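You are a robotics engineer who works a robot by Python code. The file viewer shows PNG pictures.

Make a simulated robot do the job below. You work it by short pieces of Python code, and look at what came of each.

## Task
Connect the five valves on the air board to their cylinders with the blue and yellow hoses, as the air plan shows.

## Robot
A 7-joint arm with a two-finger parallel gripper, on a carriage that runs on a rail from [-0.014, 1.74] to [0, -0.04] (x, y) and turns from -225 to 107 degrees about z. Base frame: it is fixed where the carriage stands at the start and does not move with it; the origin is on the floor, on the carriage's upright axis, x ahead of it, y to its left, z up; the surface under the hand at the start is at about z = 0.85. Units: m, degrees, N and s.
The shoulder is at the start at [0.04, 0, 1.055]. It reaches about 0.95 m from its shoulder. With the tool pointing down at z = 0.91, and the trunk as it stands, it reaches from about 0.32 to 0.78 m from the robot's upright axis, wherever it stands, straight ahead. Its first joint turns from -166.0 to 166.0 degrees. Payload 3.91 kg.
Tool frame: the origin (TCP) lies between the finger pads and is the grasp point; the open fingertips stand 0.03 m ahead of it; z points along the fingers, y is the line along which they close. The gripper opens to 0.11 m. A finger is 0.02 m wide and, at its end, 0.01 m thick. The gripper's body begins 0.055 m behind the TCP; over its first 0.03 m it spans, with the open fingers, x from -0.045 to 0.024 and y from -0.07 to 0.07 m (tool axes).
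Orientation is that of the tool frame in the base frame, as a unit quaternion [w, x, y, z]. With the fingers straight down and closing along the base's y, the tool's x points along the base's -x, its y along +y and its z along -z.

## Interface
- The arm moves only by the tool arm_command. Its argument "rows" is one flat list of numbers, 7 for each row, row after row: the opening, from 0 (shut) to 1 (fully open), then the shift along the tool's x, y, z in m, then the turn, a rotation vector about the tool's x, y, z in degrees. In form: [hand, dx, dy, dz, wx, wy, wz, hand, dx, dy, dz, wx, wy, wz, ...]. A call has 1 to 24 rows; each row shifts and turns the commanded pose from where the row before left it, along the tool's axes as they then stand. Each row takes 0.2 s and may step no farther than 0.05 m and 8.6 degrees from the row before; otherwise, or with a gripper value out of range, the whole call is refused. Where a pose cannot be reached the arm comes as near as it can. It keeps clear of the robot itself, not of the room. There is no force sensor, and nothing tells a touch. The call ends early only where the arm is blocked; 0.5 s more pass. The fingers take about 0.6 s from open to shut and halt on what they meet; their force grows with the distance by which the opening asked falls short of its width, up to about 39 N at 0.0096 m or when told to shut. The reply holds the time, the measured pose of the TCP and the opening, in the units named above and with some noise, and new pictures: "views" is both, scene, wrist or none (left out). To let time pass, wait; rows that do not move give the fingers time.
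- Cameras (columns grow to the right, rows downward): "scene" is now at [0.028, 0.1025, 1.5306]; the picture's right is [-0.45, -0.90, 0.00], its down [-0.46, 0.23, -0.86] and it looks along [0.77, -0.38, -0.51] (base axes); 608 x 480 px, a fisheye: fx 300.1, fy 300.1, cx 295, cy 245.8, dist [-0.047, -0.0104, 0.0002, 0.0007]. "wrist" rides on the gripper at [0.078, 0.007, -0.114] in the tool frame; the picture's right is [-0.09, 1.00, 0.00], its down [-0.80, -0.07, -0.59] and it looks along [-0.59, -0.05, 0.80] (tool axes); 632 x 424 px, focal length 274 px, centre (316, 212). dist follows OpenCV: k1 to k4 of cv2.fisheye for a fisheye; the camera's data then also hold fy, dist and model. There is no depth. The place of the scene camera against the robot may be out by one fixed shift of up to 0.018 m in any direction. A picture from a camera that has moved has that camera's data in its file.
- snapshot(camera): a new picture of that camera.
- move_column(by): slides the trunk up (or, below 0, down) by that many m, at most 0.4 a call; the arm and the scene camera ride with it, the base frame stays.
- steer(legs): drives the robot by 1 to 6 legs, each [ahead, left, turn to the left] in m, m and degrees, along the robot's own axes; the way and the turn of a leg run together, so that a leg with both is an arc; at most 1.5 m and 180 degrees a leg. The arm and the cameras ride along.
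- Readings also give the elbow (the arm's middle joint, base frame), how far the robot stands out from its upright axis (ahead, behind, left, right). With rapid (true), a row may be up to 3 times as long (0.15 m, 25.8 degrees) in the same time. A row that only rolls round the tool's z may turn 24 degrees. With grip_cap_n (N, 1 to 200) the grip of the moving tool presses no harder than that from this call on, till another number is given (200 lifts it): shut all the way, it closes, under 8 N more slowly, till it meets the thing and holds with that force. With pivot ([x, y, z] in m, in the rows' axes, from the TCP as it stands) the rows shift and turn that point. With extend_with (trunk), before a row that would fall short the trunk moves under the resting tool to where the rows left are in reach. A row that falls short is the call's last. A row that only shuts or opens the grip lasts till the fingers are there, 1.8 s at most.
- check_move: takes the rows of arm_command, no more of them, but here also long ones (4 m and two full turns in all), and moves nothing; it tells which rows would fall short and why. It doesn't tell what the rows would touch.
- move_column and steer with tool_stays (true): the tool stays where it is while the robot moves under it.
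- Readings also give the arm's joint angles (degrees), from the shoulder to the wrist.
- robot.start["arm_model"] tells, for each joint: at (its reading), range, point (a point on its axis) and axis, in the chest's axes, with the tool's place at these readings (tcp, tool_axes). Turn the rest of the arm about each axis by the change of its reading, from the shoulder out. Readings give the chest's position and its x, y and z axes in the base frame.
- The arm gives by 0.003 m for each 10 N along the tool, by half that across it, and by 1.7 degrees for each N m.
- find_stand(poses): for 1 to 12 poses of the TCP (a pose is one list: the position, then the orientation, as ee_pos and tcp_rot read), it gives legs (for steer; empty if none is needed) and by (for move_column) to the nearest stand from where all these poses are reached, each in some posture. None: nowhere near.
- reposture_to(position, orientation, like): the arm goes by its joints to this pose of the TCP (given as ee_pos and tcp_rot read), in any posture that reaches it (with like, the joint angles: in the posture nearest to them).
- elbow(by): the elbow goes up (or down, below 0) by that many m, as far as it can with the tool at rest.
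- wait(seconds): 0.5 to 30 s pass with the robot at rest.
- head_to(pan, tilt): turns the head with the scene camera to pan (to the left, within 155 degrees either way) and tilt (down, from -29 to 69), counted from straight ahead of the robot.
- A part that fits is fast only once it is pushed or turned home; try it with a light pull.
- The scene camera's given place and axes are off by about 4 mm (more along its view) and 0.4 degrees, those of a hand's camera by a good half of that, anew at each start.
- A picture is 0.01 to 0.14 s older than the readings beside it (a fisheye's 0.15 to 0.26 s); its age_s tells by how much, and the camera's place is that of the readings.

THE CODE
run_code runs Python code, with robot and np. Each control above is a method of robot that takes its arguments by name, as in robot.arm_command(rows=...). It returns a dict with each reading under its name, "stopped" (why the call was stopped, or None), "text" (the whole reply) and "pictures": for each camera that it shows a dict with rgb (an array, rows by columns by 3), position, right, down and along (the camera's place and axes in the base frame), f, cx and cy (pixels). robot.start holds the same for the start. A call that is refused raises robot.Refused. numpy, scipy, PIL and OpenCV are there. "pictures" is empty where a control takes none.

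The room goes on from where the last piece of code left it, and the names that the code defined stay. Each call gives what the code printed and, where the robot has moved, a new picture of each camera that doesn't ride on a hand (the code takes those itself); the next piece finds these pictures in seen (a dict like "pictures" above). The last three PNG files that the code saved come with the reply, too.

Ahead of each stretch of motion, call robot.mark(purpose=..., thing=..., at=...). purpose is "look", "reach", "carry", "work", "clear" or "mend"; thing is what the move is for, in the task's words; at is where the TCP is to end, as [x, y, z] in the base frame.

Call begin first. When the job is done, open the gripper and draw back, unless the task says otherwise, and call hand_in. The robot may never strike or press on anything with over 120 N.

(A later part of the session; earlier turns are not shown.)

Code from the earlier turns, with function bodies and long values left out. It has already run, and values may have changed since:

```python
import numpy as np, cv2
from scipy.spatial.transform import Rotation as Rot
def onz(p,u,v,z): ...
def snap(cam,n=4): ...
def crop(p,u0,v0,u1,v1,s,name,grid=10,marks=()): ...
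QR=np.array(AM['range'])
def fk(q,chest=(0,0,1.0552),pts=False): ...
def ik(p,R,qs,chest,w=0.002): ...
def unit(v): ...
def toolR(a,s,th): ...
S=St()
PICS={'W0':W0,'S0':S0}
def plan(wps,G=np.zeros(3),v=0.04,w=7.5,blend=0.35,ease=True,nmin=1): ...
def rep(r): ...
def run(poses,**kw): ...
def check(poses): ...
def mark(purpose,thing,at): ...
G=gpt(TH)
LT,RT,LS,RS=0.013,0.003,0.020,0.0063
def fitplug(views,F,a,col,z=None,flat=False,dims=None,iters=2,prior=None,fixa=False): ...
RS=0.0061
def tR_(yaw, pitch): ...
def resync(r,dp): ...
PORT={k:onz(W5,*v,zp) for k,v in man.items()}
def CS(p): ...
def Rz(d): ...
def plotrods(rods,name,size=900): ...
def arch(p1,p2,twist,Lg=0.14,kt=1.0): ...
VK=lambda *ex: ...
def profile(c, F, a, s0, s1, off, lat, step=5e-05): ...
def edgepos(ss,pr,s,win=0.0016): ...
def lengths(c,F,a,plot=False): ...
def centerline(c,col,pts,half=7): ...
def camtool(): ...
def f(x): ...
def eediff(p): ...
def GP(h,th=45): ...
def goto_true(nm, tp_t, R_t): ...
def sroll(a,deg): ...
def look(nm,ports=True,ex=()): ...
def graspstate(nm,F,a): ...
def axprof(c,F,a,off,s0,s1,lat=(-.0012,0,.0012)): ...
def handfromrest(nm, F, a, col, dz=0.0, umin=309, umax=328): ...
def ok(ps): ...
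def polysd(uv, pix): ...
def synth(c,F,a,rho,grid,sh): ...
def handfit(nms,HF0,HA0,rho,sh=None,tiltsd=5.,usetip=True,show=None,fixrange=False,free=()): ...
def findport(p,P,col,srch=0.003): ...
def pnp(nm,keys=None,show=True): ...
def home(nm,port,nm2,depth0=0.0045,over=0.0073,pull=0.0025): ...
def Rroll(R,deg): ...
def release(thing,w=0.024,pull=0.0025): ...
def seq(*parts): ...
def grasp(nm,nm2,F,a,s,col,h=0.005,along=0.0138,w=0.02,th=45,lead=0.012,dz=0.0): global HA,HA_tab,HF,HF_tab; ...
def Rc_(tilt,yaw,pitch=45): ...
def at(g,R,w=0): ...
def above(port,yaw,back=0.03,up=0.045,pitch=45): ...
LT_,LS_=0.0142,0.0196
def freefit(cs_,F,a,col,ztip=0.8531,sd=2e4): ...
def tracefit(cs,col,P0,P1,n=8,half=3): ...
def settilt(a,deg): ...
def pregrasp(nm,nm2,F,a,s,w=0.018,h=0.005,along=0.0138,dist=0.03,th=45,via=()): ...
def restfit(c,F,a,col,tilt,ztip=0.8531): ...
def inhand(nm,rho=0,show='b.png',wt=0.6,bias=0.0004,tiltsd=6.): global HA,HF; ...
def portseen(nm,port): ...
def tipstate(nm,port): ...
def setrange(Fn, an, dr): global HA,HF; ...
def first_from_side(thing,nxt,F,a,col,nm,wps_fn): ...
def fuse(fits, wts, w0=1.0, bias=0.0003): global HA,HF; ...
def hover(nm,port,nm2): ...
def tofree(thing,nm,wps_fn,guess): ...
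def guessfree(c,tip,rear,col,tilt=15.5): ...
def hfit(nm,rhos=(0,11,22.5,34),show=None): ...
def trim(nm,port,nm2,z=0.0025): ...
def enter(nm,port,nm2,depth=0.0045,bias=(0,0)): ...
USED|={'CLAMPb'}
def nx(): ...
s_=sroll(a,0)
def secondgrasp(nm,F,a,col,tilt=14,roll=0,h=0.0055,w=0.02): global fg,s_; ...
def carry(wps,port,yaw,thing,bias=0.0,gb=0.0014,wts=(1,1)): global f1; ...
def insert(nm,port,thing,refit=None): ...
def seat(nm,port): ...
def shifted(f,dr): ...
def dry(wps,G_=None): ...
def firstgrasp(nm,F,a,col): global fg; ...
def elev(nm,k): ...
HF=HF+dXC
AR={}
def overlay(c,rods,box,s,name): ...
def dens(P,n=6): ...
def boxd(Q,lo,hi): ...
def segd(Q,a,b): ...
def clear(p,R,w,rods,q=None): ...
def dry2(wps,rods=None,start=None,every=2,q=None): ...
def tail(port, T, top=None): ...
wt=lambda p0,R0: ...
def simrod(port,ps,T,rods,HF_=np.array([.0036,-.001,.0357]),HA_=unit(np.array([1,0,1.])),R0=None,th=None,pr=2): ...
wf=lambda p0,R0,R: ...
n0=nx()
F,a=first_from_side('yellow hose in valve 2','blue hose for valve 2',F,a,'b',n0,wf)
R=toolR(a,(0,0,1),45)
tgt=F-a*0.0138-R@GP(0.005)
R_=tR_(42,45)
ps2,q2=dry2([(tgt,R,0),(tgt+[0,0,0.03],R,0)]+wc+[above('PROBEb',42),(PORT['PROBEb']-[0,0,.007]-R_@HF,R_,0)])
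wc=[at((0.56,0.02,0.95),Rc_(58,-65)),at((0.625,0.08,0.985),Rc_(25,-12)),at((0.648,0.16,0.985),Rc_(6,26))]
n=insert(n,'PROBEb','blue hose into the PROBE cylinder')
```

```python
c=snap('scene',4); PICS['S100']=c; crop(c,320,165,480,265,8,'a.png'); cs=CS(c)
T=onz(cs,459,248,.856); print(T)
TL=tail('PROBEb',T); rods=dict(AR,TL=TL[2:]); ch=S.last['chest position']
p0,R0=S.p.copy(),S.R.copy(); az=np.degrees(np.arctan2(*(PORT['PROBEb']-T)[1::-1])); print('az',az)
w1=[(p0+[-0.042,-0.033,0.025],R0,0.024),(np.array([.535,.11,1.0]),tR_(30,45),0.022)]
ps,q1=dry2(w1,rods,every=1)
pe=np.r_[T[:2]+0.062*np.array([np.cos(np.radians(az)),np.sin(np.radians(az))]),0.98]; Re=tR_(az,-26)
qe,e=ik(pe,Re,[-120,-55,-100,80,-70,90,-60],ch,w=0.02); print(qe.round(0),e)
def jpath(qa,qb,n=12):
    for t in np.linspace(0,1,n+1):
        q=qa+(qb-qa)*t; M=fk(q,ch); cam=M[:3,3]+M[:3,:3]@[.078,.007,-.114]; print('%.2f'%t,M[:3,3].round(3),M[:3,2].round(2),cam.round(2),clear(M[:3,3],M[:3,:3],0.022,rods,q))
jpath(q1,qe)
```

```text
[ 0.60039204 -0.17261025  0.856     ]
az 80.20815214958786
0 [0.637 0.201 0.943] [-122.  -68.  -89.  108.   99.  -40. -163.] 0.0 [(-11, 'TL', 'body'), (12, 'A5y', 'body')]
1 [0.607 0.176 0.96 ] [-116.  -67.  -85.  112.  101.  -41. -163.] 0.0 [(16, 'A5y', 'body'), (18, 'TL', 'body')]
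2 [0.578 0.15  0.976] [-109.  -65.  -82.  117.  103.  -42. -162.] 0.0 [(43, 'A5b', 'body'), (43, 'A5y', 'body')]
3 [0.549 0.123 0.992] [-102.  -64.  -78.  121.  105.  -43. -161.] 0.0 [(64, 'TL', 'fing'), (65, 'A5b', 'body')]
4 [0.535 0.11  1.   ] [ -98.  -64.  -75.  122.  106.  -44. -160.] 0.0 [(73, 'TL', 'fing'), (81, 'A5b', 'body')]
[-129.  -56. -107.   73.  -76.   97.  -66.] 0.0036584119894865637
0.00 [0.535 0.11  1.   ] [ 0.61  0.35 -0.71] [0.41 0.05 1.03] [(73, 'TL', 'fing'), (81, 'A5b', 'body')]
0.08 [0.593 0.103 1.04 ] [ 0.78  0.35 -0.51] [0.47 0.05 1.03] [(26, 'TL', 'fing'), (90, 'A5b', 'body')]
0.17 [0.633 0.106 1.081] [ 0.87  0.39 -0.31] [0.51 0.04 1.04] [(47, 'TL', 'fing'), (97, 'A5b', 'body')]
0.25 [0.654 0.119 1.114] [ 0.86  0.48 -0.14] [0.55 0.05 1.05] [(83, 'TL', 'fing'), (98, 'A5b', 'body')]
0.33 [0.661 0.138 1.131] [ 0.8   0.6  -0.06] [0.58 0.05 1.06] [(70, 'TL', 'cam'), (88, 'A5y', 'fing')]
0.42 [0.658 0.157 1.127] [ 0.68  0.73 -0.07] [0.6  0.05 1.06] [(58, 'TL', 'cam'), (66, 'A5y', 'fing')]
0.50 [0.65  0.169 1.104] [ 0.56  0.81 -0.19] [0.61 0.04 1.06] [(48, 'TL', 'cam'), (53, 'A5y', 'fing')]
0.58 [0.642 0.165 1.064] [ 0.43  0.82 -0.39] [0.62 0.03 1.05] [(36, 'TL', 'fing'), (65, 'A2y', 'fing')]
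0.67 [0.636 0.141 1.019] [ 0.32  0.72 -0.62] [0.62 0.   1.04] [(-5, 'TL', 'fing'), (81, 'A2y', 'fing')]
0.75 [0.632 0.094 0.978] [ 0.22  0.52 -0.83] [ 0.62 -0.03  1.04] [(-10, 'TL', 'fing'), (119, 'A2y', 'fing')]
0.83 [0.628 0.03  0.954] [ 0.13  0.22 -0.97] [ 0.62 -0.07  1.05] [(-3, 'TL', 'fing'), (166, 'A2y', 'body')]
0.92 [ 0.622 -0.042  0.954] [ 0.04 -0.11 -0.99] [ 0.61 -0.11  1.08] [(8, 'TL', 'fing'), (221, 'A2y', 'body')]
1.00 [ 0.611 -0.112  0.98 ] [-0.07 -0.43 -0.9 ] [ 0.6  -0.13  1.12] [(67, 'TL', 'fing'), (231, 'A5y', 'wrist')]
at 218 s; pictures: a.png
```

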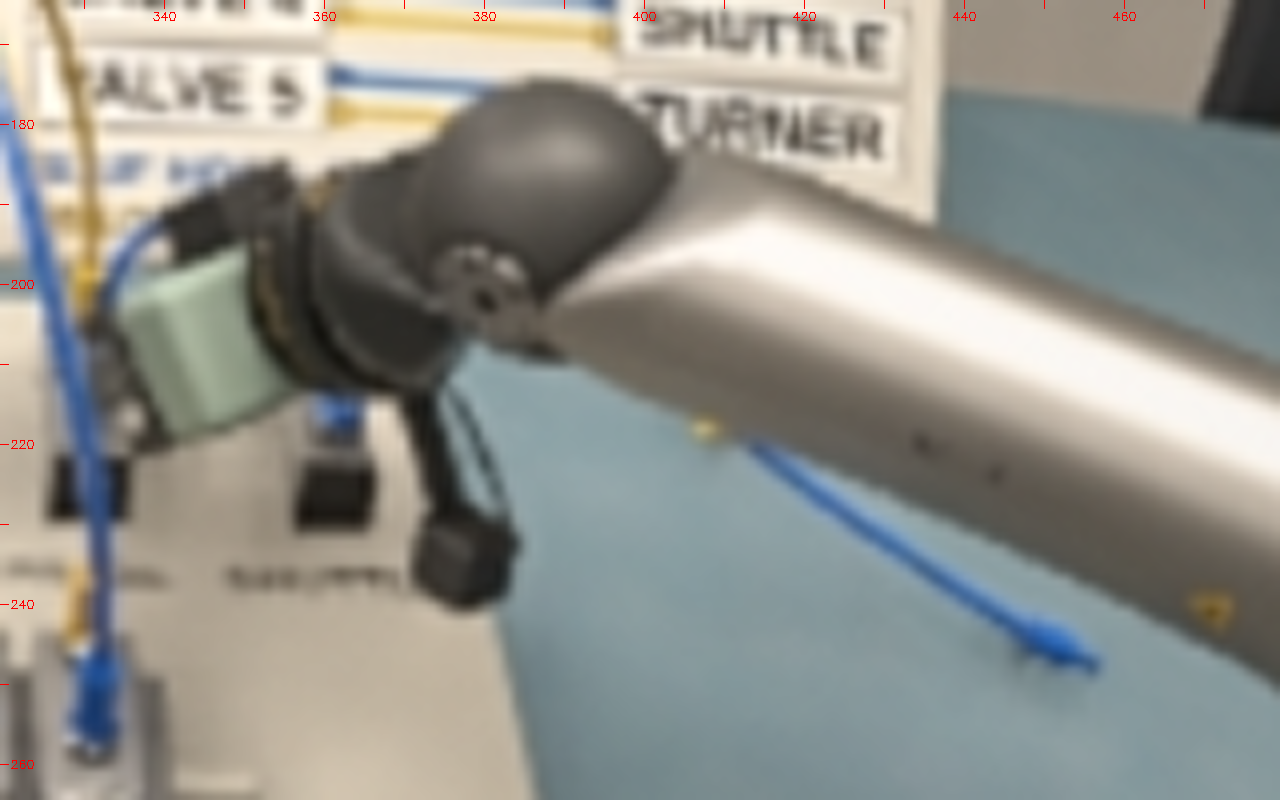

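```python
def jeval(qa,qb,n=20):
    P=[];cl=[]
    for t in np.linspace(0,1,n+1):
        q=qa+(qb-qa)*t; M=fk(q,ch); P.append(M[:3,3]); cl.append(clear(M[:3,3],M[:3,:3],0.022,rods,q)[0])
    P=np.array(P); return round(np.linalg.norm(np.diff(P,axis=0),axis=1).sum(),3),min(cl),P.min(0).round(2),P.max(0).round(2)
for ps_,yw,pt in (((.535,.11,1.0),30,45),((.54,.10,1.04),35,60),((.53,.07,1.04),35,60),((.52,.05,1.03),35,55),((.55,.09,1.06),40,70)):
    qa=np.array(S.last['joint angles']); 
    for p_,R_,_ in plan([(p0+[-0.042,-0.033,0.025],R0,0.024),(np.array(ps_),tR_(yw,pt),0.022)],G,v=0.02,w=4): qa,e=ik(p_,R_,qa,ch,w=0.02)
    for ze in (1.0,1.03):
        for seed in ([-120,-55,-100,80,-70,90,-60],[-125,-30,-120,80,-70,90,-60],[-125,-75,-90,80,-70,90,-60]):
            pe_=np.r_[pe[:2],ze]; qe,e=ik(pe_,Re,seed,ch,w=0.02)
            print(ps_,qa[4:].round(0),ze,qe.round(0),jeval(qa,qe))
```

```text
(0.535, 0.11, 1.0) [ 106.  -44. -161.] 1.0 [-129.  -55. -107.   71.  -76.   98.  -67.] (np.float64(0.617), (-7, 'TL', 'fing'), array([ 0.54, -0.11,  0.97]), array([0.66, 0.17, 1.14]))
(0.535, 0.11, 1.0) [ 106.  -44. -161.] 1.0 [-133.  -48. -120.   71.  -65.   91.  -70.] (np.float64(0.579), (0, 'TL', 'fing'), array([ 0.54, -0.11,  0.96]), array([0.68, 0.16, 1.11]))
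(0.535, 0.11, 1.0) [ 106.  -44. -161.] 1.0 [-128.  -60.  -99.   71.  -82.  103.  -66.] (np.float64(0.642), (-9, 'TL', 'fing'), array([ 0.54, -0.11,  0.97]), array([0.65, 0.18, 1.16]))
(0.535, 0.11, 1.0) [ 106.  -44. -161.] 1.03 [-130.  -54. -106.   67.  -75.  101.  -70.] (np.float64(0.619), (-1, 'TL', 'fing'), array([ 0.54, -0.11,  0.99]), array([0.66, 0.17, 1.15]))
(0.535, 0.11, 1.0) [ 106.  -44. -161.] 1.03 [-134.  -47. -119.   67.  -65.   94.  -73.] (np.float64(0.581), (-9, 'TL', 'fing'), array([ 0.54, -0.11,  0.98]), array([0.68, 0.16, 1.12]))
(0.535, 0.11, 1.0) [ 106.  -44. -161.] 1.03 [-129.  -58.  -99.   67.  -82.  105.  -69.] (np.float64(0.644), (-5, 'TL', 'fing'), array([ 0.54, -0.11,  1.  ]), array([0.66, 0.18, 1.17]))
(0.54, 0.1, 1.04) [ 109.  -33. -171.] 1.0 [-129.  -55. -107.   71.  -76.   98.  -67.] (np.float64(0.584), (-10, 'TL', 'fing'), array([ 0.54, -0.11,  0.96]), array([0.64, 0.16, 1.15]))
(0.54, 0.1, 1.04) [ 109.  -33. -171.] 1.0 [-133.  -48. -120.   71.  -65.   91.  -70.] (np.float64(0.552), (-8, 'TL', 'fing'), array([ 0.54, -0.11,  0.95]), array([0.66, 0.15, 1.11]))
(0.54, 0.1, 1.04) [ 109.  -33. -171.] 1.0 [-128.  -60.  -99.   71.  -82.  103.  -66.] (np.float64(0.606), (-8, 'TL', 'fing'), array([ 0.54, -0.11,  0.97]), array([0.63, 0.16, 1.17]))
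(0.54, 0.1, 1.04) [ 109.  -33. -171.] 1.03 [-130.  -54. -106.   67.  -75.  101.  -70.] (np.float64(0.584), (-9, 'TL', 'fing'), array([ 0.54, -0.11,  0.99]), array([0.64, 0.15, 1.16]))
(0.54, 0.1, 1.04) [ 109.  -33. -171.] 1.03 [-134.  -47. -119.   67.  -65.   94.  -73.] (np.float64(0.552), (-1, 'TL', 'fing'), array([ 0.54, -0.11,  0.98]), array([0.66, 0.15, 1.12]))
(0.54, 0.1, 1.04) [ 109.  -33. -171.] 1.03 [-129.  -58.  -99.   67.  -82.  105.  -69.] (np.float64(0.606), (-8, 'TL', 'fing'), array([ 0.54, -0.11,  0.99]), array([0.64, 0.16, 1.18]))
(0.53, 0.07, 1.04) [ 103.  -46. -172.] 1.0 [-129.  -55. -107.   71.  -76.   98.  -67.] (np.float64(0.63), (-6, 'TL', 'fing'), array([ 0.53, -0.11,  0.96]), array([0.66, 0.15, 1.15]))
(0.53, 0.07, 1.04) [ 103.  -46. -172.] 1.0 [-133.  -48. -120.   71.  -65.   91.  -70.] (np.float64(0.602), (-5, 'TL', 'fing'), array([ 0.53, -0.11,  0.94]), array([0.68, 0.14, 1.11]))
(0.53, 0.07, 1.04) [ 103.  -46. -172.] 1.0 [-128.  -60.  -99.   71.  -82.  103.  -66.] (np.float64(0.65), (-9, 'TL', 'fing'), array([ 0.53, -0.11,  0.96]), array([0.65, 0.15, 1.17]))
(0.53, 0.07, 1.04) [ 103.  -46. -172.] 1.03 [-130.  -54. -106.   67.  -75.  101.  -70.] (np.float64(0.629), (-3, 'TL', 'fing'), array([ 0.53, -0.11,  0.98]), array([0.66, 0.14, 1.16]))
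(0.53, 0.07, 1.04) [ 103.  -46. -172.] 1.03 [-134.  -47. -119.   67.  -65.   94.  -73.] (np.float64(0.601), (-9, 'TL', 'fing'), array([ 0.53, -0.11,  0.97]), array([0.68, 0.14, 1.12]))
(0.53, 0.07, 1.04) [ 103.  -46. -172.] 1.03 [-129.  -58.  -99.   67.  -82.  105.  -69.] (np.float64(0.649), (-4, 'TL', 'fing'), array([ 0.53, -0.11,  0.99]), array([0.65, 0.15, 1.18]))
(0.52, 0.05, 1.03) [ 103.  -54. -172.] 1.0 [-129.  -55. -107.   71.  -76.   98.  -67.] (np.float64(0.662), (-1, 'TL', 'fing'), array([ 0.52, -0.11,  0.96]), array([0.67, 0.14, 1.15]))
(0.52, 0.05, 1.03) [ 103.  -54. -172.] 1.0 [-133.  -48. -120.   71.  -65.   91.  -70.] (np.float64(0.632), (-8, 'TL', 'fing'), array([ 0.52, -0.11,  0.94]), array([0.69, 0.14, 1.11]))
(0.52, 0.05, 1.03) [ 103.  -54. -172.] 1.0 [-128.  -60.  -99.   71.  -82.  103.  -66.] (np.float64(0.682), (-4, 'TL', 'fing'), array([ 0.52, -0.11,  0.96]), array([0.66, 0.14, 1.17]))
(0.52, 0.05, 1.03) [ 103.  -54. -172.] 1.03 [-130.  -54. -106.   67.  -75.  101.  -70.] (np.float64(0.661), (-6, 'TL', 'fing'), array([ 0.52, -0.11,  0.98]), array([0.67, 0.14, 1.16]))
(0.52, 0.05, 1.03) [ 103.  -54. -172.] 1.03 [-134.  -47. -119.   67.  -65.   94.  -73.] (np.float64(0.631), (-10, 'TL', 'fing'), array([ 0.52, -0.11,  0.97]), array([0.69, 0.14, 1.12]))
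(0.52, 0.05, 1.03) [ 103.  -54. -172.] 1.03 [-129.  -58.  -99.   67.  -82.  105.  -69.] (np.float64(0.681), (-2, 'TL', 'fing'), array([ 0.52, -0.11,  0.99]), array([0.66, 0.14, 1.18]))
(0.55, 0.09, 1.06) [ 100.  -36. -172.] 1.0 [-129.  -55. -107.   71.  -76.   98.  -67.] (np.float64(0.597), (-10, 'TL', 'fing'), array([ 0.55, -0.11,  0.95]), array([0.65, 0.16, 1.15]))
(0.55, 0.09, 1.06) [ 100.  -36. -172.] 1.0 [-133.  -48. -120.   71.  -65.   91.  -70.] (np.float64(0.574), (-6, 'TL', 'fing'), array([ 0.55, -0.11,  0.94]), array([0.67, 0.16, 1.11]))
(0.55, 0.09, 1.06) [ 100.  -36. -172.] 1.0 [-128.  -60.  -99.   71.  -82.  103.  -66.] (np.float64(0.614), (-9, 'TL', 'fing'), array([ 0.55, -0.11,  0.96]), array([0.64, 0.16, 1.17]))
(0.55, 0.09, 1.06) [ 100.  -36. -172.] 1.03 [-130.  -54. -106.   67.  -75.  101.  -70.] (np.float64(0.595), (-7, 'TL', 'fing'), array([ 0.55, -0.11,  0.97]), array([0.65, 0.16, 1.16]))
(0.55, 0.09, 1.06) [ 100.  -36. -172.] 1.03 [-134.  -47. -119.   67.  -65.   94.  -73.] (np.float64(0.572), (-3, 'TL', 'fing'), array([ 0.55, -0.11,  0.96]), array([0.67, 0.16, 1.12]))
(0.55, 0.09, 1.06) [ 100.  -36. -172.] 1.03 [-129.  -58.  -99.   67.  -82.  105.  -69.] (np.float64(0.612), (-10, 'TL', 'fing'), array([ 0.55, -0.11,  0.98]), array([0.64, 0.16, 1.18]))
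at 218 s; pictures: none, as the robot has not moved
```

```python
for ps_,yw,pt in (((.535,.11,1.0),30,45),((.51,.10,1.01),28,45),((.515,.10,1.03),28,50)):
    qa=np.array(S.last['joint angles']); 
    for p_,R_,_ in plan([(p0+[-0.042,-0.033,0.025],R0,0.024),(np.array(ps_),tR_(yw,pt),0.022)],G,v=0.02,w=4): qa,e=ik(p_,R_,qa,ch,w=0.02)
    for pe_,Re_ in (((.57,-.09,1.03),tR_(76,-20)),((.56,-.09,1.06),tR_(76,-20)),((.59,-.1,1.07),tR_(78,-24)),((.55,-.07,1.03),tR_(70,-10)),((.54,-.08,1.01),tR_(70,-20))):
            qe,e=ik(np.array(pe_),Re_,[-120,-55,-100,80,-70,90,-60],ch,w=0.02)
            print(ps_,qa[4:].round(0),pe_,qe.round(0),jeval(qa,qe))
```

```text
(0.535, 0.11, 1.0) [ 106.  -44. -161.] (0.57, -0.09, 1.03) [-123.  -51. -101.   77.  -67.  100.  -62.] (np.float64(0.598), (16, 'TL', 'fing'), array([ 0.54, -0.09,  1.  ]), array([0.65, 0.18, 1.15]))
(0.535, 0.11, 1.0) [ 106.  -44. -161.] (0.56, -0.09, 1.06) [-122.  -49.  -99.   76.  -66.  102.  -63.] (np.float64(0.601), (26, 'TL', 'fing'), array([ 0.54, -0.09,  1.  ]), array([0.64, 0.18, 1.17]))
(0.535, 0.11, 1.0) [ 106.  -44. -161.] (0.59, -0.1, 1.07) [-128.  -50. -103.   67.  -71.  104.  -69.] (np.float64(0.616), (12, 'TL', 'fing'), array([ 0.54, -0.1 ,  1.  ]), array([0.66, 0.17, 1.17]))
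(0.535, 0.11, 1.0) [ 106.  -44. -161.] (0.55, -0.07, 1.03) [-117.  -51.  -96.   81.  -59.   97.  -54.] (np.float64(0.572), (36, 'TL', 'fing'), array([ 0.54, -0.07,  1.  ]), array([0.64, 0.17, 1.17]))
(0.535, 0.11, 1.0) [ 106.  -44. -161.] (0.54, -0.08, 1.01) [-119.  -49. -100.   85.  -64.   98.  -52.] (np.float64(0.589), (29, 'A5y', 'fing'), array([ 0.54, -0.08,  0.99]), array([0.63, 0.18, 1.14]))
(0.51, 0.1, 1.01) [ 107.  -45. -158.] (0.57, -0.09, 1.03) [-123.  -51. -101.   77.  -67.  100.  -62.] (np.float64(0.603), (18, 'TL', 'fing'), array([ 0.51, -0.09,  1.  ]), array([0.63, 0.17, 1.16]))
(0.51, 0.1, 1.01) [ 107.  -45. -158.] (0.56, -0.09, 1.06) [-122.  -49.  -99.   76.  -66.  102.  -63.] (np.float64(0.604), (29, 'TL', 'fing'), array([ 0.51, -0.09,  1.01]), array([0.63, 0.17, 1.18]))
(0.51, 0.1, 1.01) [ 107.  -45. -158.] (0.59, -0.1, 1.07) [-128.  -50. -103.   67.  -71.  104.  -69.] (np.float64(0.622), (16, 'TL', 'fing'), array([ 0.51, -0.1 ,  1.01]), array([0.64, 0.17, 1.18]))
(0.51, 0.1, 1.01) [ 107.  -45. -158.] (0.55, -0.07, 1.03) [-117.  -51.  -96.   81.  -59.   97.  -54.] (np.float64(0.575), (43, 'TL', 'fing'), array([ 0.51, -0.07,  1.01]), array([0.62, 0.17, 1.18]))
(0.51, 0.1, 1.01) [ 107.  -45. -158.] (0.54, -0.08, 1.01) [-119.  -49. -100.   85.  -64.   98.  -52.] (np.float64(0.594), (35, 'A5y', 'fing'), array([ 0.51, -0.08,  0.99]), array([0.62, 0.18, 1.15]))
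(0.515, 0.1, 1.03) [ 105.  -42. -158.] (0.57, -0.09, 1.03) [-123.  -51. -101.   77.  -67.  100.  -62.] (np.float64(0.589), (20, 'TL', 'fing'), array([ 0.52, -0.09,  1.01]), array([0.62, 0.17, 1.17]))
(0.515, 0.1, 1.03) [ 105.  -42. -158.] (0.56, -0.09, 1.06) [-122.  -49.  -99.   76.  -66.  102.  -63.] (np.float64(0.59), (31, 'TL', 'fing'), array([ 0.52, -0.09,  1.03]), array([0.62, 0.17, 1.18]))
(0.515, 0.1, 1.03) [ 105.  -42. -158.] (0.59, -0.1, 1.07) [-128.  -50. -103.   67.  -71.  104.  -69.] (np.float64(0.607), (17, 'TL', 'fing'), array([ 0.52, -0.1 ,  1.03]), array([0.64, 0.17, 1.18]))
(0.515, 0.1, 1.03) [ 105.  -42. -158.] (0.55, -0.07, 1.03) [-117.  -51.  -96.   81.  -59.   97.  -54.] (np.float64(0.561), (44, 'TL', 'fing'), array([ 0.52, -0.07,  1.02]), array([0.61, 0.17, 1.18]))
(0.515, 0.1, 1.03) [ 105.  -42. -158.] (0.54, -0.08, 1.01) [-119.  -49. -100.   85.  -64.   98.  -52.] (np.float64(0.581), (38, 'A5b', 'fing'), array([ 0.52, -0.08,  0.99]), array([0.61, 0.18, 1.16]))
at 218 s; pictures: none, as the robot has not moved
```

```python
rel=release('blue hose in the PROBE cylinder'); run(rel)
ps=plan([(p0+[-0.042,-0.033,0.025],R0,0.024),(np.array([.515,.10,1.03]),tR_(28,50),0.022)],G,v=0.045,w=8.3); assert ok(ps)
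mark('reach','free end of the blue hose for valve 2',T+[0.006,0.04,0.03]); run(ps)
pe=np.array([.55,-.07,1.03]); Re=tR_(70,-10); qe,e=ik(pe,Re,[-120,-55,-100,80,-70,90,-60],ch,w=0.02); print(jeval(np.array(S.last['joint angles']),qe))
x,y,z,w=Rot.from_matrix(Re).as_quat()
r=robot.reposture_to(position=pe.tolist(),orientation=[w,x,y,z],like=qe.tolist()); S.p,S.R=pe,Re; rep(r); print(r['text'])
n0=nx(); c=look(n0,ports=False); crop(c,0,0,632,270,2,'w.png',grid=50); print(n0)
```

```text
t 218.4 ee [0.6528, 0.2122, 0.931] err mm [ 0.4 -0.4 -0.2] deg [ 0.13 -0.23  0.19] w 0.0239 q [-125.4, -69.1, -90.9, 105.4, 96.8, -39.1, -161.9] chest [-0.0007, 0.1404, 0.9655]  
t 220.2 ee [0.5144, 0.1001, 1.0302] err mm [-0.6  0.1  0.2] deg [ 0.29 -0.15 -0.06] w 0.022 q [-92.4, -63.8, -70.0, 125.7, 105.6, -41.5, -157.5] chest [-0.0022, 0.1397, 0.9663]  
(np.float64(0.559), (45, 'TL', 'fing'), array([ 0.51, -0.07,  1.02]), array([0.61, 0.17, 1.18]))
t 224.4 ee [0.5496, -0.0685, 1.0303] err mm [-0.4  1.5  0.3] deg [-0.05  0.04 -0.2 ] w 0.022 q [-117.3, -50.5, -96.6, 80.7, -58.3, 96.7, -54.5] chest [-0.0008, 0.1404, 0.965]  
time_s: 224.4
ee_pos: [0.5496, -0.0685, 1.0303]
tcp_rot: [-0.072, -0.57, 0.817, -0.05]
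width: 0.022
joint angles: [-117.3, -50.5, -96.6, 80.7, -58.3, 96.7, -54.5]
elbow: [0.2093, -0.1051, 1.2017]
trunk travel left (down, up): [-0.41, 0.18]
robot x, y, heading: [-0.0017, 0.1395, 0.1]
stands out: [0.617, 0.209, 1.811, 0.391]
chest position: [-0.0008, 0.1404, 0.965]
chest axes: [[1.0, 0.0, 0.0001], [0.0, 1.0, 0.0], [-0.0001, 0.0, 1.0]]
head pan, tilt: [2.9, 43.9]
W101
at 224 s; pictures: scene, w.png
```

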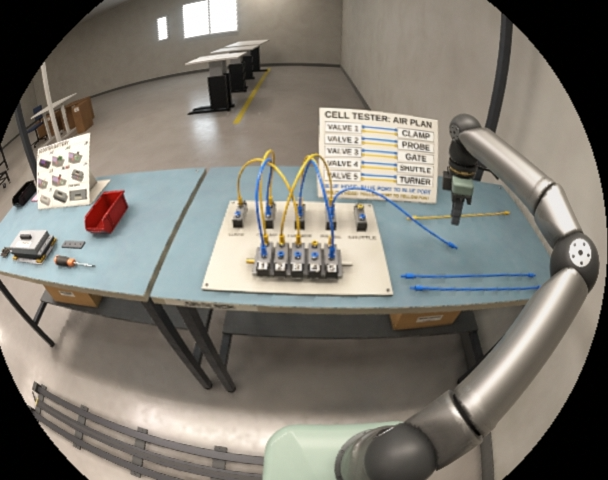

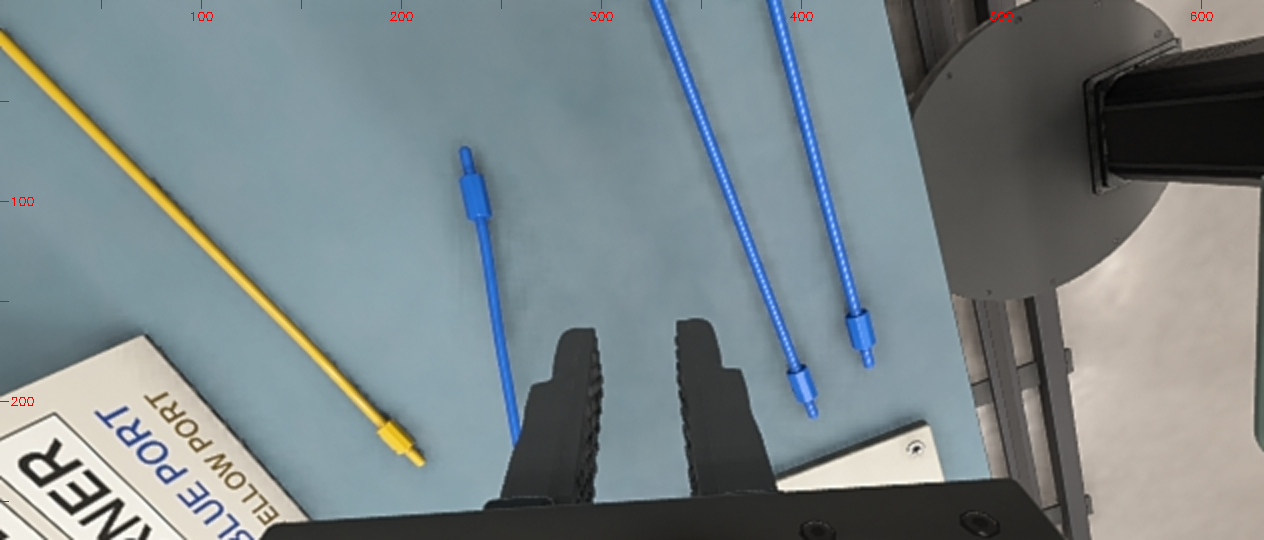

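```python
F,a=guessfree(c,(231.5,73),(240,109),'b',14)
def dry2(wps,rods=None,start=None,every=2,q=None,sub=4):
    rods=AR if rods is None else rods; sv=(S.p,S.R,S.w)
    if start: S.p,S.R,S.w=start
    ps=plan(wps,G,v=0.045,w=8.3); pp,pR=S.p,S.R; S.p,S.R,S.w=sv; q=np.array(S.last['joint angles'] if q is None else q); ch=S.last['chest position']
    for i,(p_,R_,w_) in enumerate(ps):
        dR=Rot.from_matrix(pR.T@R_).as_rotvec()
        for f in np.arange(1,sub+1)/sub: q,e=ik(pp+(p_-pp)*f,pR@Rot.from_rotvec(dR*f).as_matrix(),q,ch,w=0.05)
        pp,pR=p_,R_
        if i%every==every-1 or i==len(ps)-1: print(i,p_.round(3),q.round(0),round(e,1),clear(p_,R_,w_,rods,q))
    return ps,q
Rg=toolR(a,sroll(a,0),45); pg=F-a*0.0138-Rg@GP(0.0055)
_,qg=dry2([(pg,Rg,0.02)],every=9)
wc2=[at((0.575,-0.08,0.99),tR_(72,-12)),at((0.525,0.04,1.10),tR_(50,15)),at((0.47,0.17,1.15),tR_(25,35)),at((0.445,0.29,1.12),tR_(6,45)),at((0.45,0.35,1.03),tR_(0,45))]
R_=tR_(0,45)
ps,q=dry2([(pg+sroll(a,0)*0.03,Rg,0)]+wc2+[above('V2b',0),(PORT['V2b']-R_@HF,R_,0)],start=(pg,Rg,0),q=qg)
rs=simrod('PROBEb',ps,T,AR)
plotrods([(P,(200,200,200)) for P in rs[::2]]+[(P,(0,80,255) if k[-1]=='b' else (230,190,0)) for k,P in AR.items()]+[(rs[-1],(255,0,0))],'a.png')
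```

```text
[ 0.6083 -0.149   0.8565] [-0.241 -0.94  -0.242] {'rms': 0.072, 'grow': array([-0.21])}
4 [ 0.613 -0.127  0.884] [-131.  -63. -114.   76.  -83.   93.  -56.] 0.0 [(209, 'A5y', 'wrist'), (211, 'A2y', 'wrist')]
1 [ 0.601 -0.119  0.944] [-128.  -58. -110.   75.  -76.   95.  -59.] 0.0 [(230, 'A5y', 'wrist'), (234, 'A5b', 'wrist')]
3 [ 0.575 -0.078  1.014] [-122.  -52. -101.   77.  -61.   96.  -57.] 0.0 [(242, 'A5b', 'body'), (244, 'A5y', 'body')]
5 [ 0.548 -0.028  1.068] [-115.  -48.  -92.   81.  -49.   93.  -45.] 0.0 [(208, 'A5b', 'body'), (216, 'A5y', 'body')]
7 [0.52  0.025 1.114] [-106.  -44.  -82.   87.  -38.   86.  -32.] 0.0 [(186, 'A5b', 'body'), (201, 'A5y', 'fing')]
9 [0.489 0.086 1.143] [-94. -40. -70.  99. -32.  73. -15.] 0.0 [(143, 'A5b', 'fing'), (157, 'A5y', 'fing')]
11 [0.458 0.154 1.161] [-81. -35. -55. 110. -31.  59.   5.] 0.0 [(106, 'A5b', 'fing'), (133, 'A5y', 'fing')]
13 [0.435 0.234 1.149] [-69. -27. -38. 120. -37.  46.  32.] 0.0 [(84, 'A5b', 'fing'), (118, 'A5y', 'fing')]
15 [0.424 0.306 1.107] [-61. -17. -23. 126. -49.  40.  63.] 0.0 [(80, 'A5b', 'fing'), (101, 'A1b', 'fing')]
17 [0.433 0.35  1.035] [-60.  -5. -19. 128. -60.  34.  85.] 0.0 [(50, 'A1b', 'fing'), (81, 'A2y', 'fing')]
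19 [0.472 0.354 0.96 ] [-57.   7. -22. 129. -77.  23. 104.] 0.0 [(17, 'A1b', 'fing'), (39, 'A2y', 'fing')]
20 [0.482 0.354 0.941] [-57.  11. -23. 129. -83.  20. 112.] 0.0 [(17, 'A1b', 'fing'), (30, 'A2y', 'fing')]
1 tip [ 0.594 -0.149  0.908] chord 0.38 top 1.044 grip (18, 'body') [(46, 'A2y', [-0.046, -0.0, 0.0]), (84, 'A5b', [-0.004, -0.081, -0.022])]
3 tip [ 0.569 -0.099  0.973] chord 0.34 top 1.094 grip (23, 'body') [(46, 'A2y', [-0.046, -0.0, 0.0]), (75, 'A5b', [-0.003, -0.071, -0.024])]
5 tip [ 0.544 -0.04   1.023] chord 0.31 top 1.134 grip (32, 'body') [(42, 'A2y', [-0.037, -0.018, -0.006]), (60, 'A5b', [0.01, -0.057, -0.016])]
7 tip [0.52  0.022 1.067] chord 0.29 top 1.169 grip (39, 'fing') [(34, 'A2y', [-0.026, -0.021, -0.006]), (43, 'A5y', [0.007, -0.042, -0.009])]
9 tip [0.495 0.088 1.097] chord 0.28 top 1.193 grip (42, 'fing') [(28, 'A2y', [-0.018, -0.022, -0.001]), (28, 'A5y', [0.004, -0.028, -0.001])]
11 tip [0.471 0.159 1.116] chord 0.28 top 1.209 grip (44, 'fing') [(18, 'A5y', [0.005, -0.017, 0.0]), (27, 'A2y', [-0.017, -0.021, -0.002])]
13 tip [0.454 0.237 1.106] chord 0.28 top 1.204 grip (44, 'fing') [(3, 'A5y', [0.002, -0.003, 0.0]), (18, 'A5b', [0.01, -0.014, 0.007])]
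15 tip [0.447 0.306 1.066] chord 0.28 top 1.178 grip (43, 'fing') [(7, 'A5b', [0.005, -0.004, 0.003]), (11, 'A5y', [-0.004, 0.009, -0.004])]
17 tip [0.455 0.349 0.995] chord 0.26 top 1.137 grip (40, 'fing') [(1, 'A5b', [0.001, -0.001, -0.001]), (7, 'A2y', [-0.002, -0.007, 0.0])]
19 tip [0.494 0.353 0.919] chord 0.22 top 1.110 grip (31, 'body') [(2, 'A5b', [-0.0, 0.001, -0.001]), (15, 'A2y', [-0.007, -0.013, 0.002])]
20 tip [0.504 0.353 0.9  ] chord 0.21 top 1.104 grip (27, 'body') [(7, 'A5b', [-0.003, -0.001, -0.005]), (18, 'A5y', [0.001, 0.013, -0.013])]
at 224 s; pictures: a.png
```

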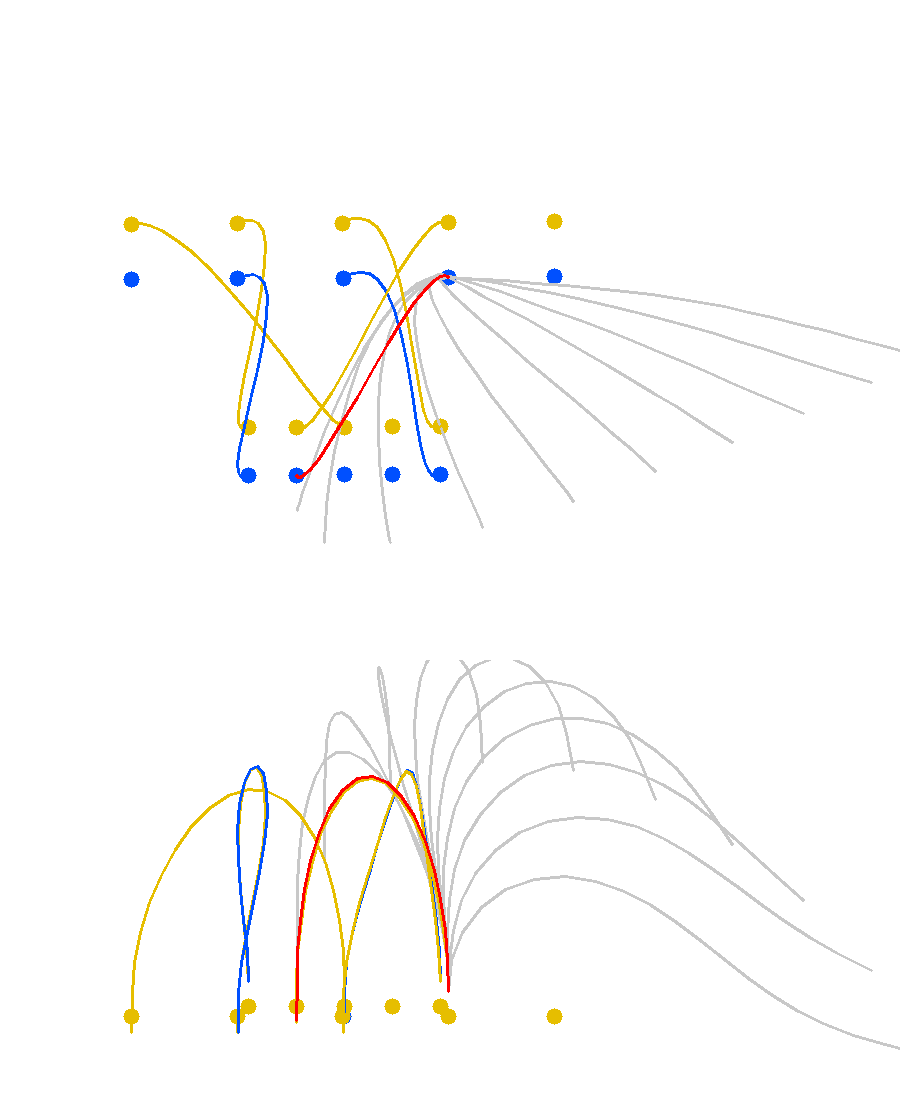

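```python
n=secondgrasp(n0,F,a,'b',tilt=14)
assert 0.0095<S.last['width']<0.0135
n=carry([(S.p+s_*0.03,S.R,0)]+wc2,'V2b',0,'blue hose to valve 2')
```

```text
t 225.8 ee [0.613, -0.1275, 0.9149] err mm [-1.1  0.8 -0.2] deg [ 0.09  0.05 -0.12] w 0.022 q [-131.6, -59.5, -114.6, 74.4, -79.9, 94.0, -58.7] chest [-0.0007, 0.1403, 0.965]  
[ 0.6069 -0.1498  0.8565] [-0.235 -0.941 -0.242] {'rms': 0.064, 'grow': array([-0.54])}
t 227.3 ee [0.6149, -0.1292, 0.8848] err mm [ 0.8  0.5 -0.2] deg [0.27 0.24 0.03] w 0.011 q [-131.5, -61.6, -115.8, 75.6, -81.6, 91.8, -57.4] chest [-0.0007, 0.1403, 0.965]  
h 4.3  along 14.1  lateral 1.9  axis [0.709 0.002 0.705] corner z 0.8558
in hand [ 3.43 -0.77 36.07] [0.709 0.009 0.705] {'rms': 0.237, 'grow': array([-1.38])}
rho 11 [0.66] ['W103'] x [-0.55 -0.13  0.02  3.91  0.44] rms 0.66 tip range -1.51 F [ 3.57 -0.73 35.52] [0.755 0.017 0.655]
19
t 231.7 ee [0.4499, 0.3561, 0.9975] err mm [-1.4  2.3 -1.4] deg [ 0.21 -0.03  0.09] w 0.011 q [-55.5, 0.7, -16.5, 129.3, -66.9, 28.6, 94.1] chest [-0.0005, 0.1397, 0.9652]  
W104 pnp [ 0.75 -0.38 -0.35  0.03 -0.03  0.03] {'V2b': 0.06, 'V3b': 0.05, 'V4b': 0.05, 'V4y': 0.08, 'SHUTTLEb': 0.07} dropped 
rho 11 [1.81] ['W104'] x [-1.19 -0.4  -0.07  1.64  0.1 ] rms 1.81 tip range -1.59 F [ 3.62 -0.8  34.83] [0.729 0.011 0.684]
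fused [ 3.62 -0.76 35.24] [0.742 0.014 0.67 ] dr -1.50
tip - port (mm) [-33.08   2.67  44.93] axis [-0.049  0.019 -0.999]
W104 elbow [0.0706, 0.1673, 1.3444]
at 232 s; pictures: scene, w.png, a.png
```

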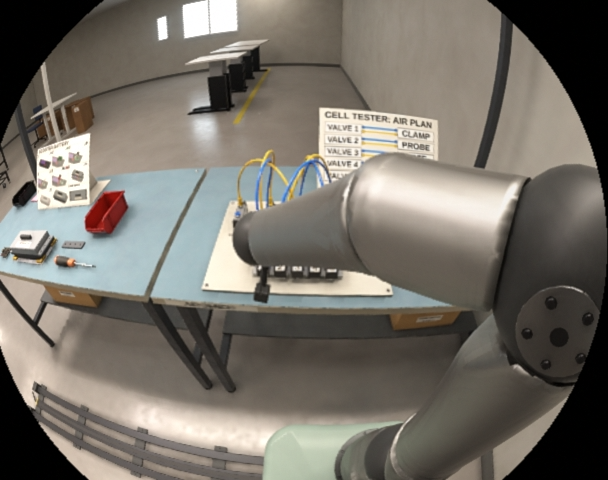

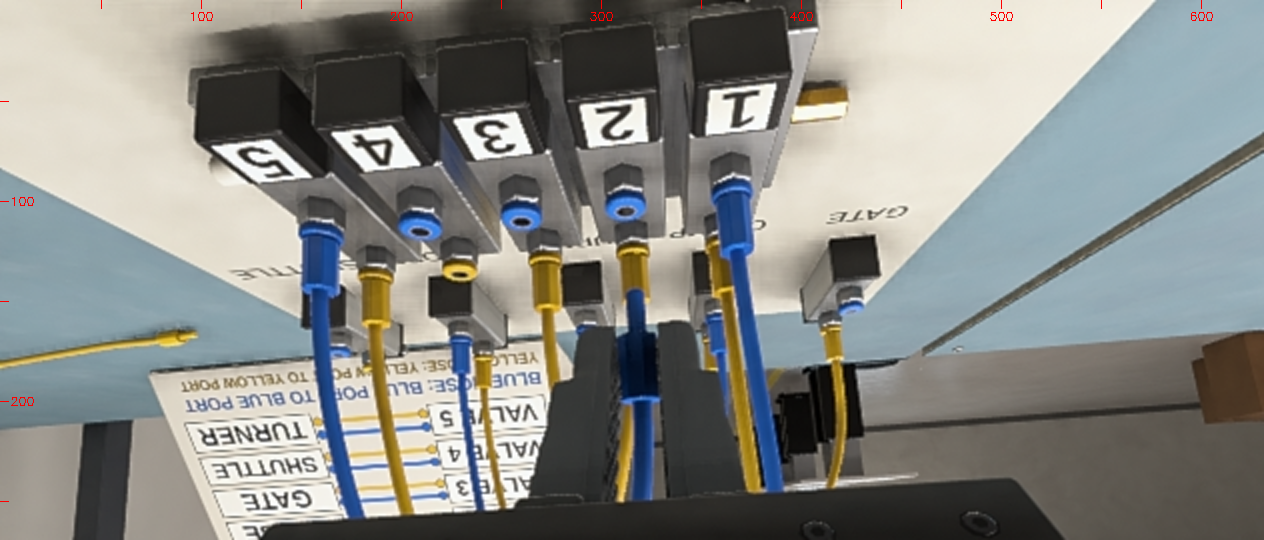

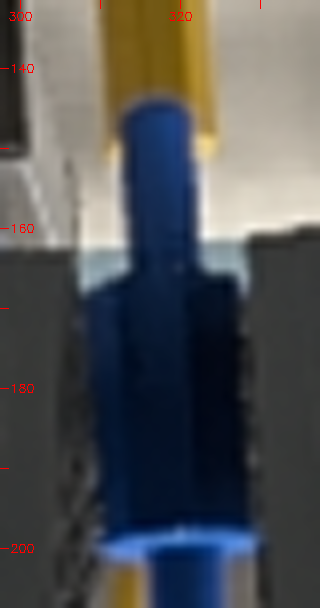

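```python
n=insert(n,'V2b','blue hose into valve 2'); print(n,USED)
```

```text
tip - port (mm) [-33.08   2.67  44.93] axis [-0.049  0.019 -0.999]
t 232.8 ee [0.4836, 0.3525, 0.9557] err mm [ 1.3  0.6 -2.7] deg [ 0.04  0.26 -0.18] w 0.011 q [-53.8, 8.8, -18.7, 129.3, -85.7, 23.9, 112.5] chest [-0.0005, 0.1398, 0.9652]  
W105 pnp [ 0.67  0.5  -0.22 -0.04  0.04  0.  ] {'V2b': 0.15, 'V3b': 0.11, 'V4b': 0.05, 'V4y': 0.09} dropped {'SHUTTLEb'}
tip - port (mm) [ 1.13 -1.9   5.35] axis [-0.005 -0.002 -1.   ]
tip - port (mm) [ 1.13 -1.9   5.35] axis [-0.005 -0.002 -1.   ]
t 233.5 ee [0.4799, 0.3548, 0.9558] err mm [-1.3  1.   0.3] deg [ 0.15  0.26 -0.14] w 0.011 q [-54.1, 9.0, -18.5, 129.4, -86.0, 24.1, 113.2] chest [-0.0006, 0.1397, 0.9652]  
W106 pnp [ 0.23 -0.59  0.25  0.01  0.03  0.01] {'V2b': 0.12, 'V3b': 0.07, 'V4b': 0.17, 'V4y': 0.13} dropped 
tip - port (mm) [-0.44  0.37  3.83] axis [-0.006 -0.002 -1.   ]
tip - port (mm) [-0.44  0.37  3.83] axis [-0.006 -0.002 -1.   ]
tip - port (mm) [-0.44  0.37  3.83] axis [-0.006 -0.002 -1.   ]
t 234.5 ee [0.4819, 0.3537, 0.9487] err mm [0.3 0.3 1.5] deg [ 0.15  0.   -0.14] w 0.0109 q [-54.0, 9.9, -18.6, 129.9, -89.3, 23.8, 116.9] chest [-0.0007, 0.1397, 0.9652]  
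W107 pnp [ 0.09 -0.65 -0.86  0.03  0.07  0.04] {'GATEb': 0.1, 'V3b': 0.09, 'V4b': 0.33, 'V4y': 0.3} dropped 
tip - port (mm) [-0.09  0.46 -2.91] axis [-0.002 -0.    -1.   ]
t 236.4 ee [0.4816, 0.3539, 0.9378] err mm [-0.   0.5 -2.9] deg [ 0.05  0.41 -0.19] w 0.0109 q [-57.4, 11.3, -22.3, 130.2, -91.1, 22.8, 119.5] chest [-0.0011, 0.1394, 0.9647]  
W108 pnp [ 0.86 -0.11 -0.41  0.01  0.1   0.  ] {'GATEb': 0.06} dropped 
tip - port (mm) [  0.76   0.6  -14.3 ] axis [-0.007 -0.002 -1.   ]
seat vs in-hand estimate: range -1.01 mm [-0.01 -0.65 -1.16]
last W108 tab->true -1.83
W108 {'V1b', 'V3y', 'CLAMPb', 'CLAMPy', 'PROBEb', 'V5b', 'GATEy', 'V1y', 'PROBEy', 'TURNERy', 'TURNERb', 'V2y', 'V2b', 'V5y'}
at 236 s; pictures: scene, b.png, a.png
```

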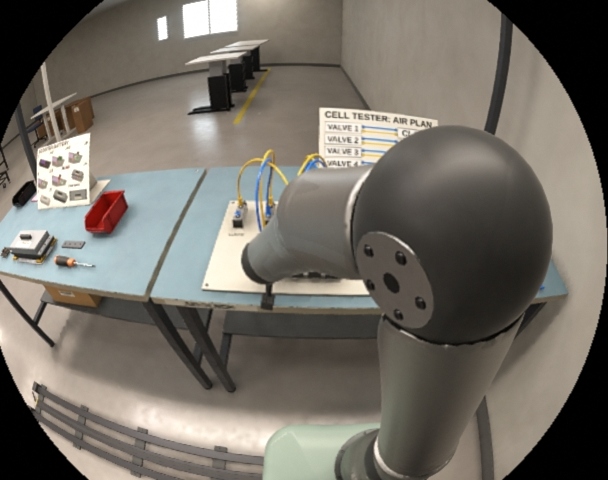

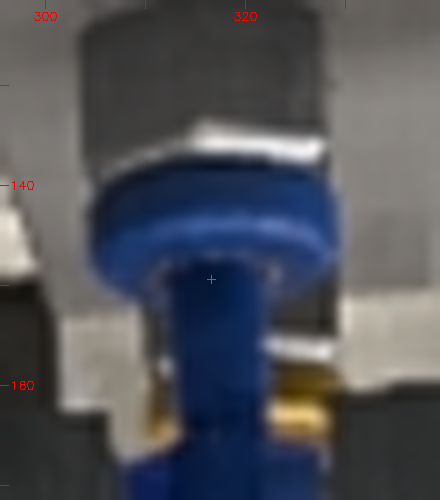

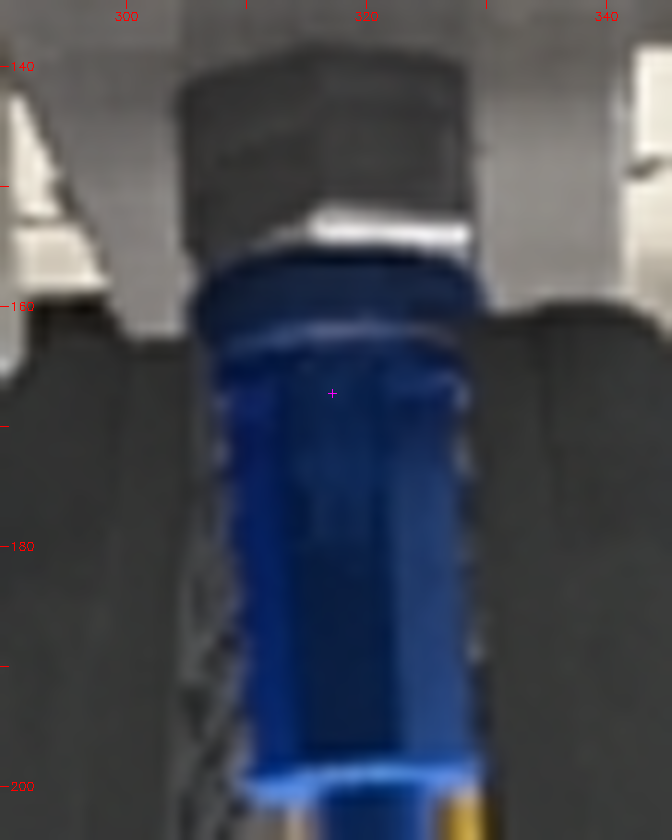

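```python
AR['A2b']=arch('PROBEb','V2b',155)
for yaw in (-20,-15,-10,-5,0,5):
    R_=tR_(yaw,45); print('V4y',yaw,clear(PORT['V4y']-R_@HF,R_,0.024,AR),clear(*above('V4y',yaw),AR))
F=np.array([0.7285,-0.033,0.8563]); a=unit(np.array([-0.17,0.985,0])); R=toolR(a,(0,0,1),45); tgt=F-a*0.0138-R@GP(0.005)
for cy in (0.04,0.0,-0.03):
    ch=np.array([0,cy,0.965])
    for nm,p_,R_,seed in (('pick',tgt,R,[-140,-70,-124,40,-8,94,78]),('pre',tgt+[0,0,.033]-a*.01,R,[-140,-70,-124,40,-8,94,78]),('SHy',PORT['SHUTTLEy']-tR_(15,45)@HF,tR_(15,45),[-120,-50,-100,100,-60,30,20]),('free',np.array([.755,-.21,.885]),tR_(97,-31),[-140,-65,-116,45,-80,92,-85]),('V4y',PORT['V4y']-tR_(-8,45)@HF,tR_(-8,45),[-55,5,-20,129,-70,25,100]),('V4b',PORT['V4b']-tR_(0,45)@HF,tR_(0,45),[-55,5,-20,129,-70,25,100])):
        q,e=ik(p_,R_,seed,ch,w=0.02); print(cy,nm,q.round(0),round(e,1),fk(q,ch,True)[1][3].round(2))
```

```text
V4y -20 [(-18, 'A2b', 'body'), (0, 'A5b', 'body')] [(16, 'A2b', 'body'), (21, 'A3y', 'fing')]
V4y -15 [(-14, 'A2b', 'body'), (-4, 'A5b', 'body')] [(19, 'A2b', 'body'), (22, 'A5b', 'fing')]
V4y -10 [(-11, 'A2b', 'body'), (-6, 'A5b', 'body')] [(19, 'A5b', 'fing'), (23, 'A2b', 'body')]
V4y -5 [(-8, 'A5b', 'body'), (-7, 'A2b', 'body')] [(16, 'A5b', 'fing'), (27, 'A2b', 'body')]
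V4y 0 [(-11, 'A5b', 'body'), (-3, 'A2b', 'body')] [(12, 'A5b', 'fing'), (25, 'A5y', 'fing')]
V4y 5 [(-13, 'A5b', 'body'), (1, 'A2b', 'body')] [(8, 'A5b', 'fing'), (23, 'A5y', 'fing')]
0.04 pick [-156.  -82. -125.   12.  -12.  105.   73.] 12.3 [ 0.4  -0.08  1.  ]
0.04 pre [-156.  -80. -123.   12.  -13.  106.   75.] 18.3 [ 0.4  -0.09  1.01]
0.04 SHy [-140.  -50. -112.  101.  -93.   33.   59.] 0.0 [ 0.29 -0.12  1.2 ]
0.04 free [-152.  -72. -120.   39.  -87.   86.  -90.] 0.0 [ 0.38 -0.1   1.06]
0.04 V4y [-55.  18. -20. 119. -69.  26. 105.] 0.0 [0.14 0.16 1.31]
0.04 V4b [-57.  12. -20. 127. -81.  22. 111.] 0.0 [0.11 0.13 1.33]
0.0 pick [-159.  -82. -126.   12.  -10.  104.   76.] 3.7 [ 0.41 -0.1   1.  ]
0.0 pre [-159.  -80. -124.   12.  -11.  106.   77.] 9.3 [ 0.4  -0.11  1.01]
0.0 SHy [-145.  -51. -111.  100.  -95.   36.   63.] 0.0 [ 0.31 -0.14  1.19]
0.0 free [-153.  -71. -120.   43.  -87.   87.  -85.] 0.0 [ 0.38 -0.14  1.07]
0.0 V4y [-56.  21. -17. 114. -64.  29. 103.] 0.0 [0.14 0.13 1.31]
0.0 V4b [-59.  15. -18. 123. -74.  25. 108.] 0.0 [0.12 0.11 1.32]
-0.03 pick [-158.  -79. -125.   21.  -10.   99.   78.] 0.0 [ 0.4  -0.14  1.01]
-0.03 pre [-161.  -80. -125.   12.  -10.  105.   79.] 3.5 [ 0.41 -0.12  1.01]
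-0.03 SHy [-149.  -52. -112.   98.  -96.   38.   66.] 0.0 [ 0.32 -0.16  1.19]
-0.03 free [-155.  -71. -119.   45.  -86.   88.  -82.] 0.0 [ 0.38 -0.16  1.07]
-0.03 V4y [-57.  23. -15. 110. -62.  32. 102.] 0.0 [0.15 0.12 1.3 ]
-0.03 V4b [-60.  18. -17. 119. -70.  27. 106.] 0.0 [0.12 0.1  1.32]
at 236 s; pictures: none, as the robot has not moved
```

```python
p0,R0=S.p.copy(),S.R.copy()
rel=release('blue hose in valve 2'); ps=seq(rel,lambda:plan([(p0+[-0.05,-0.004,0.035],R0,0.024)],G,v=0.03)); assert ok(ps); run(ps)
print(clear(S.p+[0,-0.1,0],S.R,0.024,AR),clear(S.p+[0,-0.12,0],S.R,0.024,AR))
mark('reach','yellow hose for valve 4',tgt)
c0=np.array(S.last['chest position']); r=robot.steer(legs=[[0,-0.17,0]]); print(r['text']); resync(r,np.array(r['chest position'])-c0)
a2=Rz(-4.5)@a; R=toolR(a2,(0,0,1),45); tgt=F-a2*0.0138-R@GP(0.005)
wf=[(np.array([.53,.09,1.0]),Rc_(25,-25),0.022),(np.array([.67,-.025,.975]),Rc_(68,-68),0.021),(tgt+[0,0,0.033]-a2*0.01,R,0.021)]
ps,q=dry2(wf); check(ps)
```

```text
t 238.0 ee [0.4305, 0.3506, 0.9759] err mm [-1.1  1.2  0.2] deg [ 0.15 -0.1  -0.13] w 0.0239 q [-60.5, 0.8, -19.0, 135.0, -80.9, 30.4, 110.1] chest [-0.0014, 0.1395, 0.9651]  
[(41, 'A5b', 'fing'), (81, 'A5y', 'fing')] [(41, 'A5b', 'fing'), (81, 'A5y', 'fing')]
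time_s: 239.6
ee_pos: [0.4326, 0.1796, 0.9739]
tcp_rot: [0.405, -0.002, 0.914, -0.009]
width: 0.0239
joint angles: [-60.5, 0.8, -19.0, 135.0, -81.0, 30.3, 110.2]
elbow: [0.0718, -0.0006, 1.3443]
trunk travel left (down, up): [-0.41, 0.18]
robot x, y, heading: [-0.0007, -0.0341, 0.2]
stands out: [0.461, 0.209, 1.981, 0.22]
chest position: [-0.0005, -0.0315, 0.9647]
chest axes: [[1.0, 0.0014, -0.0001], [-0.0014, 1.0, 0.0001], [0.0001, -0.0001, 1.0]]
head pan, tilt: [2.9, 43.9]
t 239.6 ee [0.4326, 0.1796, 0.9739] err mm [ 0.1  1.2 -1.4] deg [ 0.04  0.   -0.18] w 0.0239 q [-60.5, 0.8, -19.0, 135.0, -81.0, 30.3, 110.2] chest [-0.0005, -0.0315, 0.9647]  
1 [0.464 0.15  0.983] [-56.   1. -23. 132. -73.  24. 107.] 0.0 [(57, 'A5b', 'body'), (76, 'A5y', 'fing')]
3 [0.506 0.112 0.993] [-49.   3. -27. 126. -48.  18.  91.] 0.0 [(64, 'A5b', 'body'), (89, 'A5y', 'body')]
5 [0.546 0.078 0.996] [-33.   7. -20. 118.  -7.  19.  59.] 0.0 [(101, 'A5b', 'body'), (101, 'A5y', 'body')]
7 [0.583 0.047 0.992] [-19.  13. -14. 109.  17.  30.  44.] 0.0 [(113, 'A5b', 'cam'), (125, 'A5y', 'cam')]
9 [0.62  0.017 0.985] [-10.  21. -13.  98.  29.  42.  43.] 0.0 [(153, 'A5y', 'cam'), (156, 'A5b', 'cam')]
11 [ 0.657 -0.013  0.975] [ -3.  30. -12.  85.  37.  56.  47.] 0.0 [(206, 'A2b', 'cam'), (207, 'A5y', 'cam')]
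13 [ 0.692 -0.042  0.953] [  5.  43. -10.  68.  42.  73.  53.] 0.0 [(239, 'A2y', 'fing'), (243, 'A2b', 'fing')]
15 [ 0.725 -0.065  0.92 ] [11. 62. -7. 41. 46. 93. 64.] 0.0 [(262, 'A2y', 'fing'), (266, 'A2b', 'fing')]
16 [ 0.733 -0.071  0.912] [13. 69. -6. 29. 47. 99. 69.] 0.0 [(268, 'A2y', 'fing'), (272, 'A2b', 'fing')]
17 every row is in reach
at 240 s; pictures: scene
```

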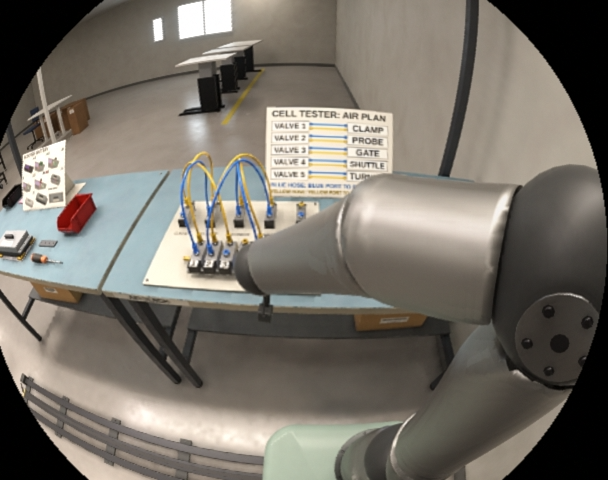

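```python
run(ps); n0=nx(); c=look(n0,ports=False)
F,a,ii=fitplug([c],F,a,'y',z=.8563,flat=True,dims=(LT_,RT,LS_,RS)); print(n0,F.round(4),a.round(3),ii); crop(c,0,0,632,270,2,'w.png',grid=50)
```

```text
t 243.9 ee [0.7318, -0.069, 0.9112] err mm [-0.7  2.1 -0.3] deg [ 0.04 -0.19 -0.37] w 0.0219 q [12.7, 67.7, -7.4, 31.2, 48.6, 98.4, 68.5] chest [-0.0005, -0.032, 0.9647]  
W109 [ 0.729  -0.0339  0.8563] [-0.178  0.984 -0.   ] {'rms': 0.079, 'grow': array([0.19])}
at 244 s; pictures: scene, w.png
```

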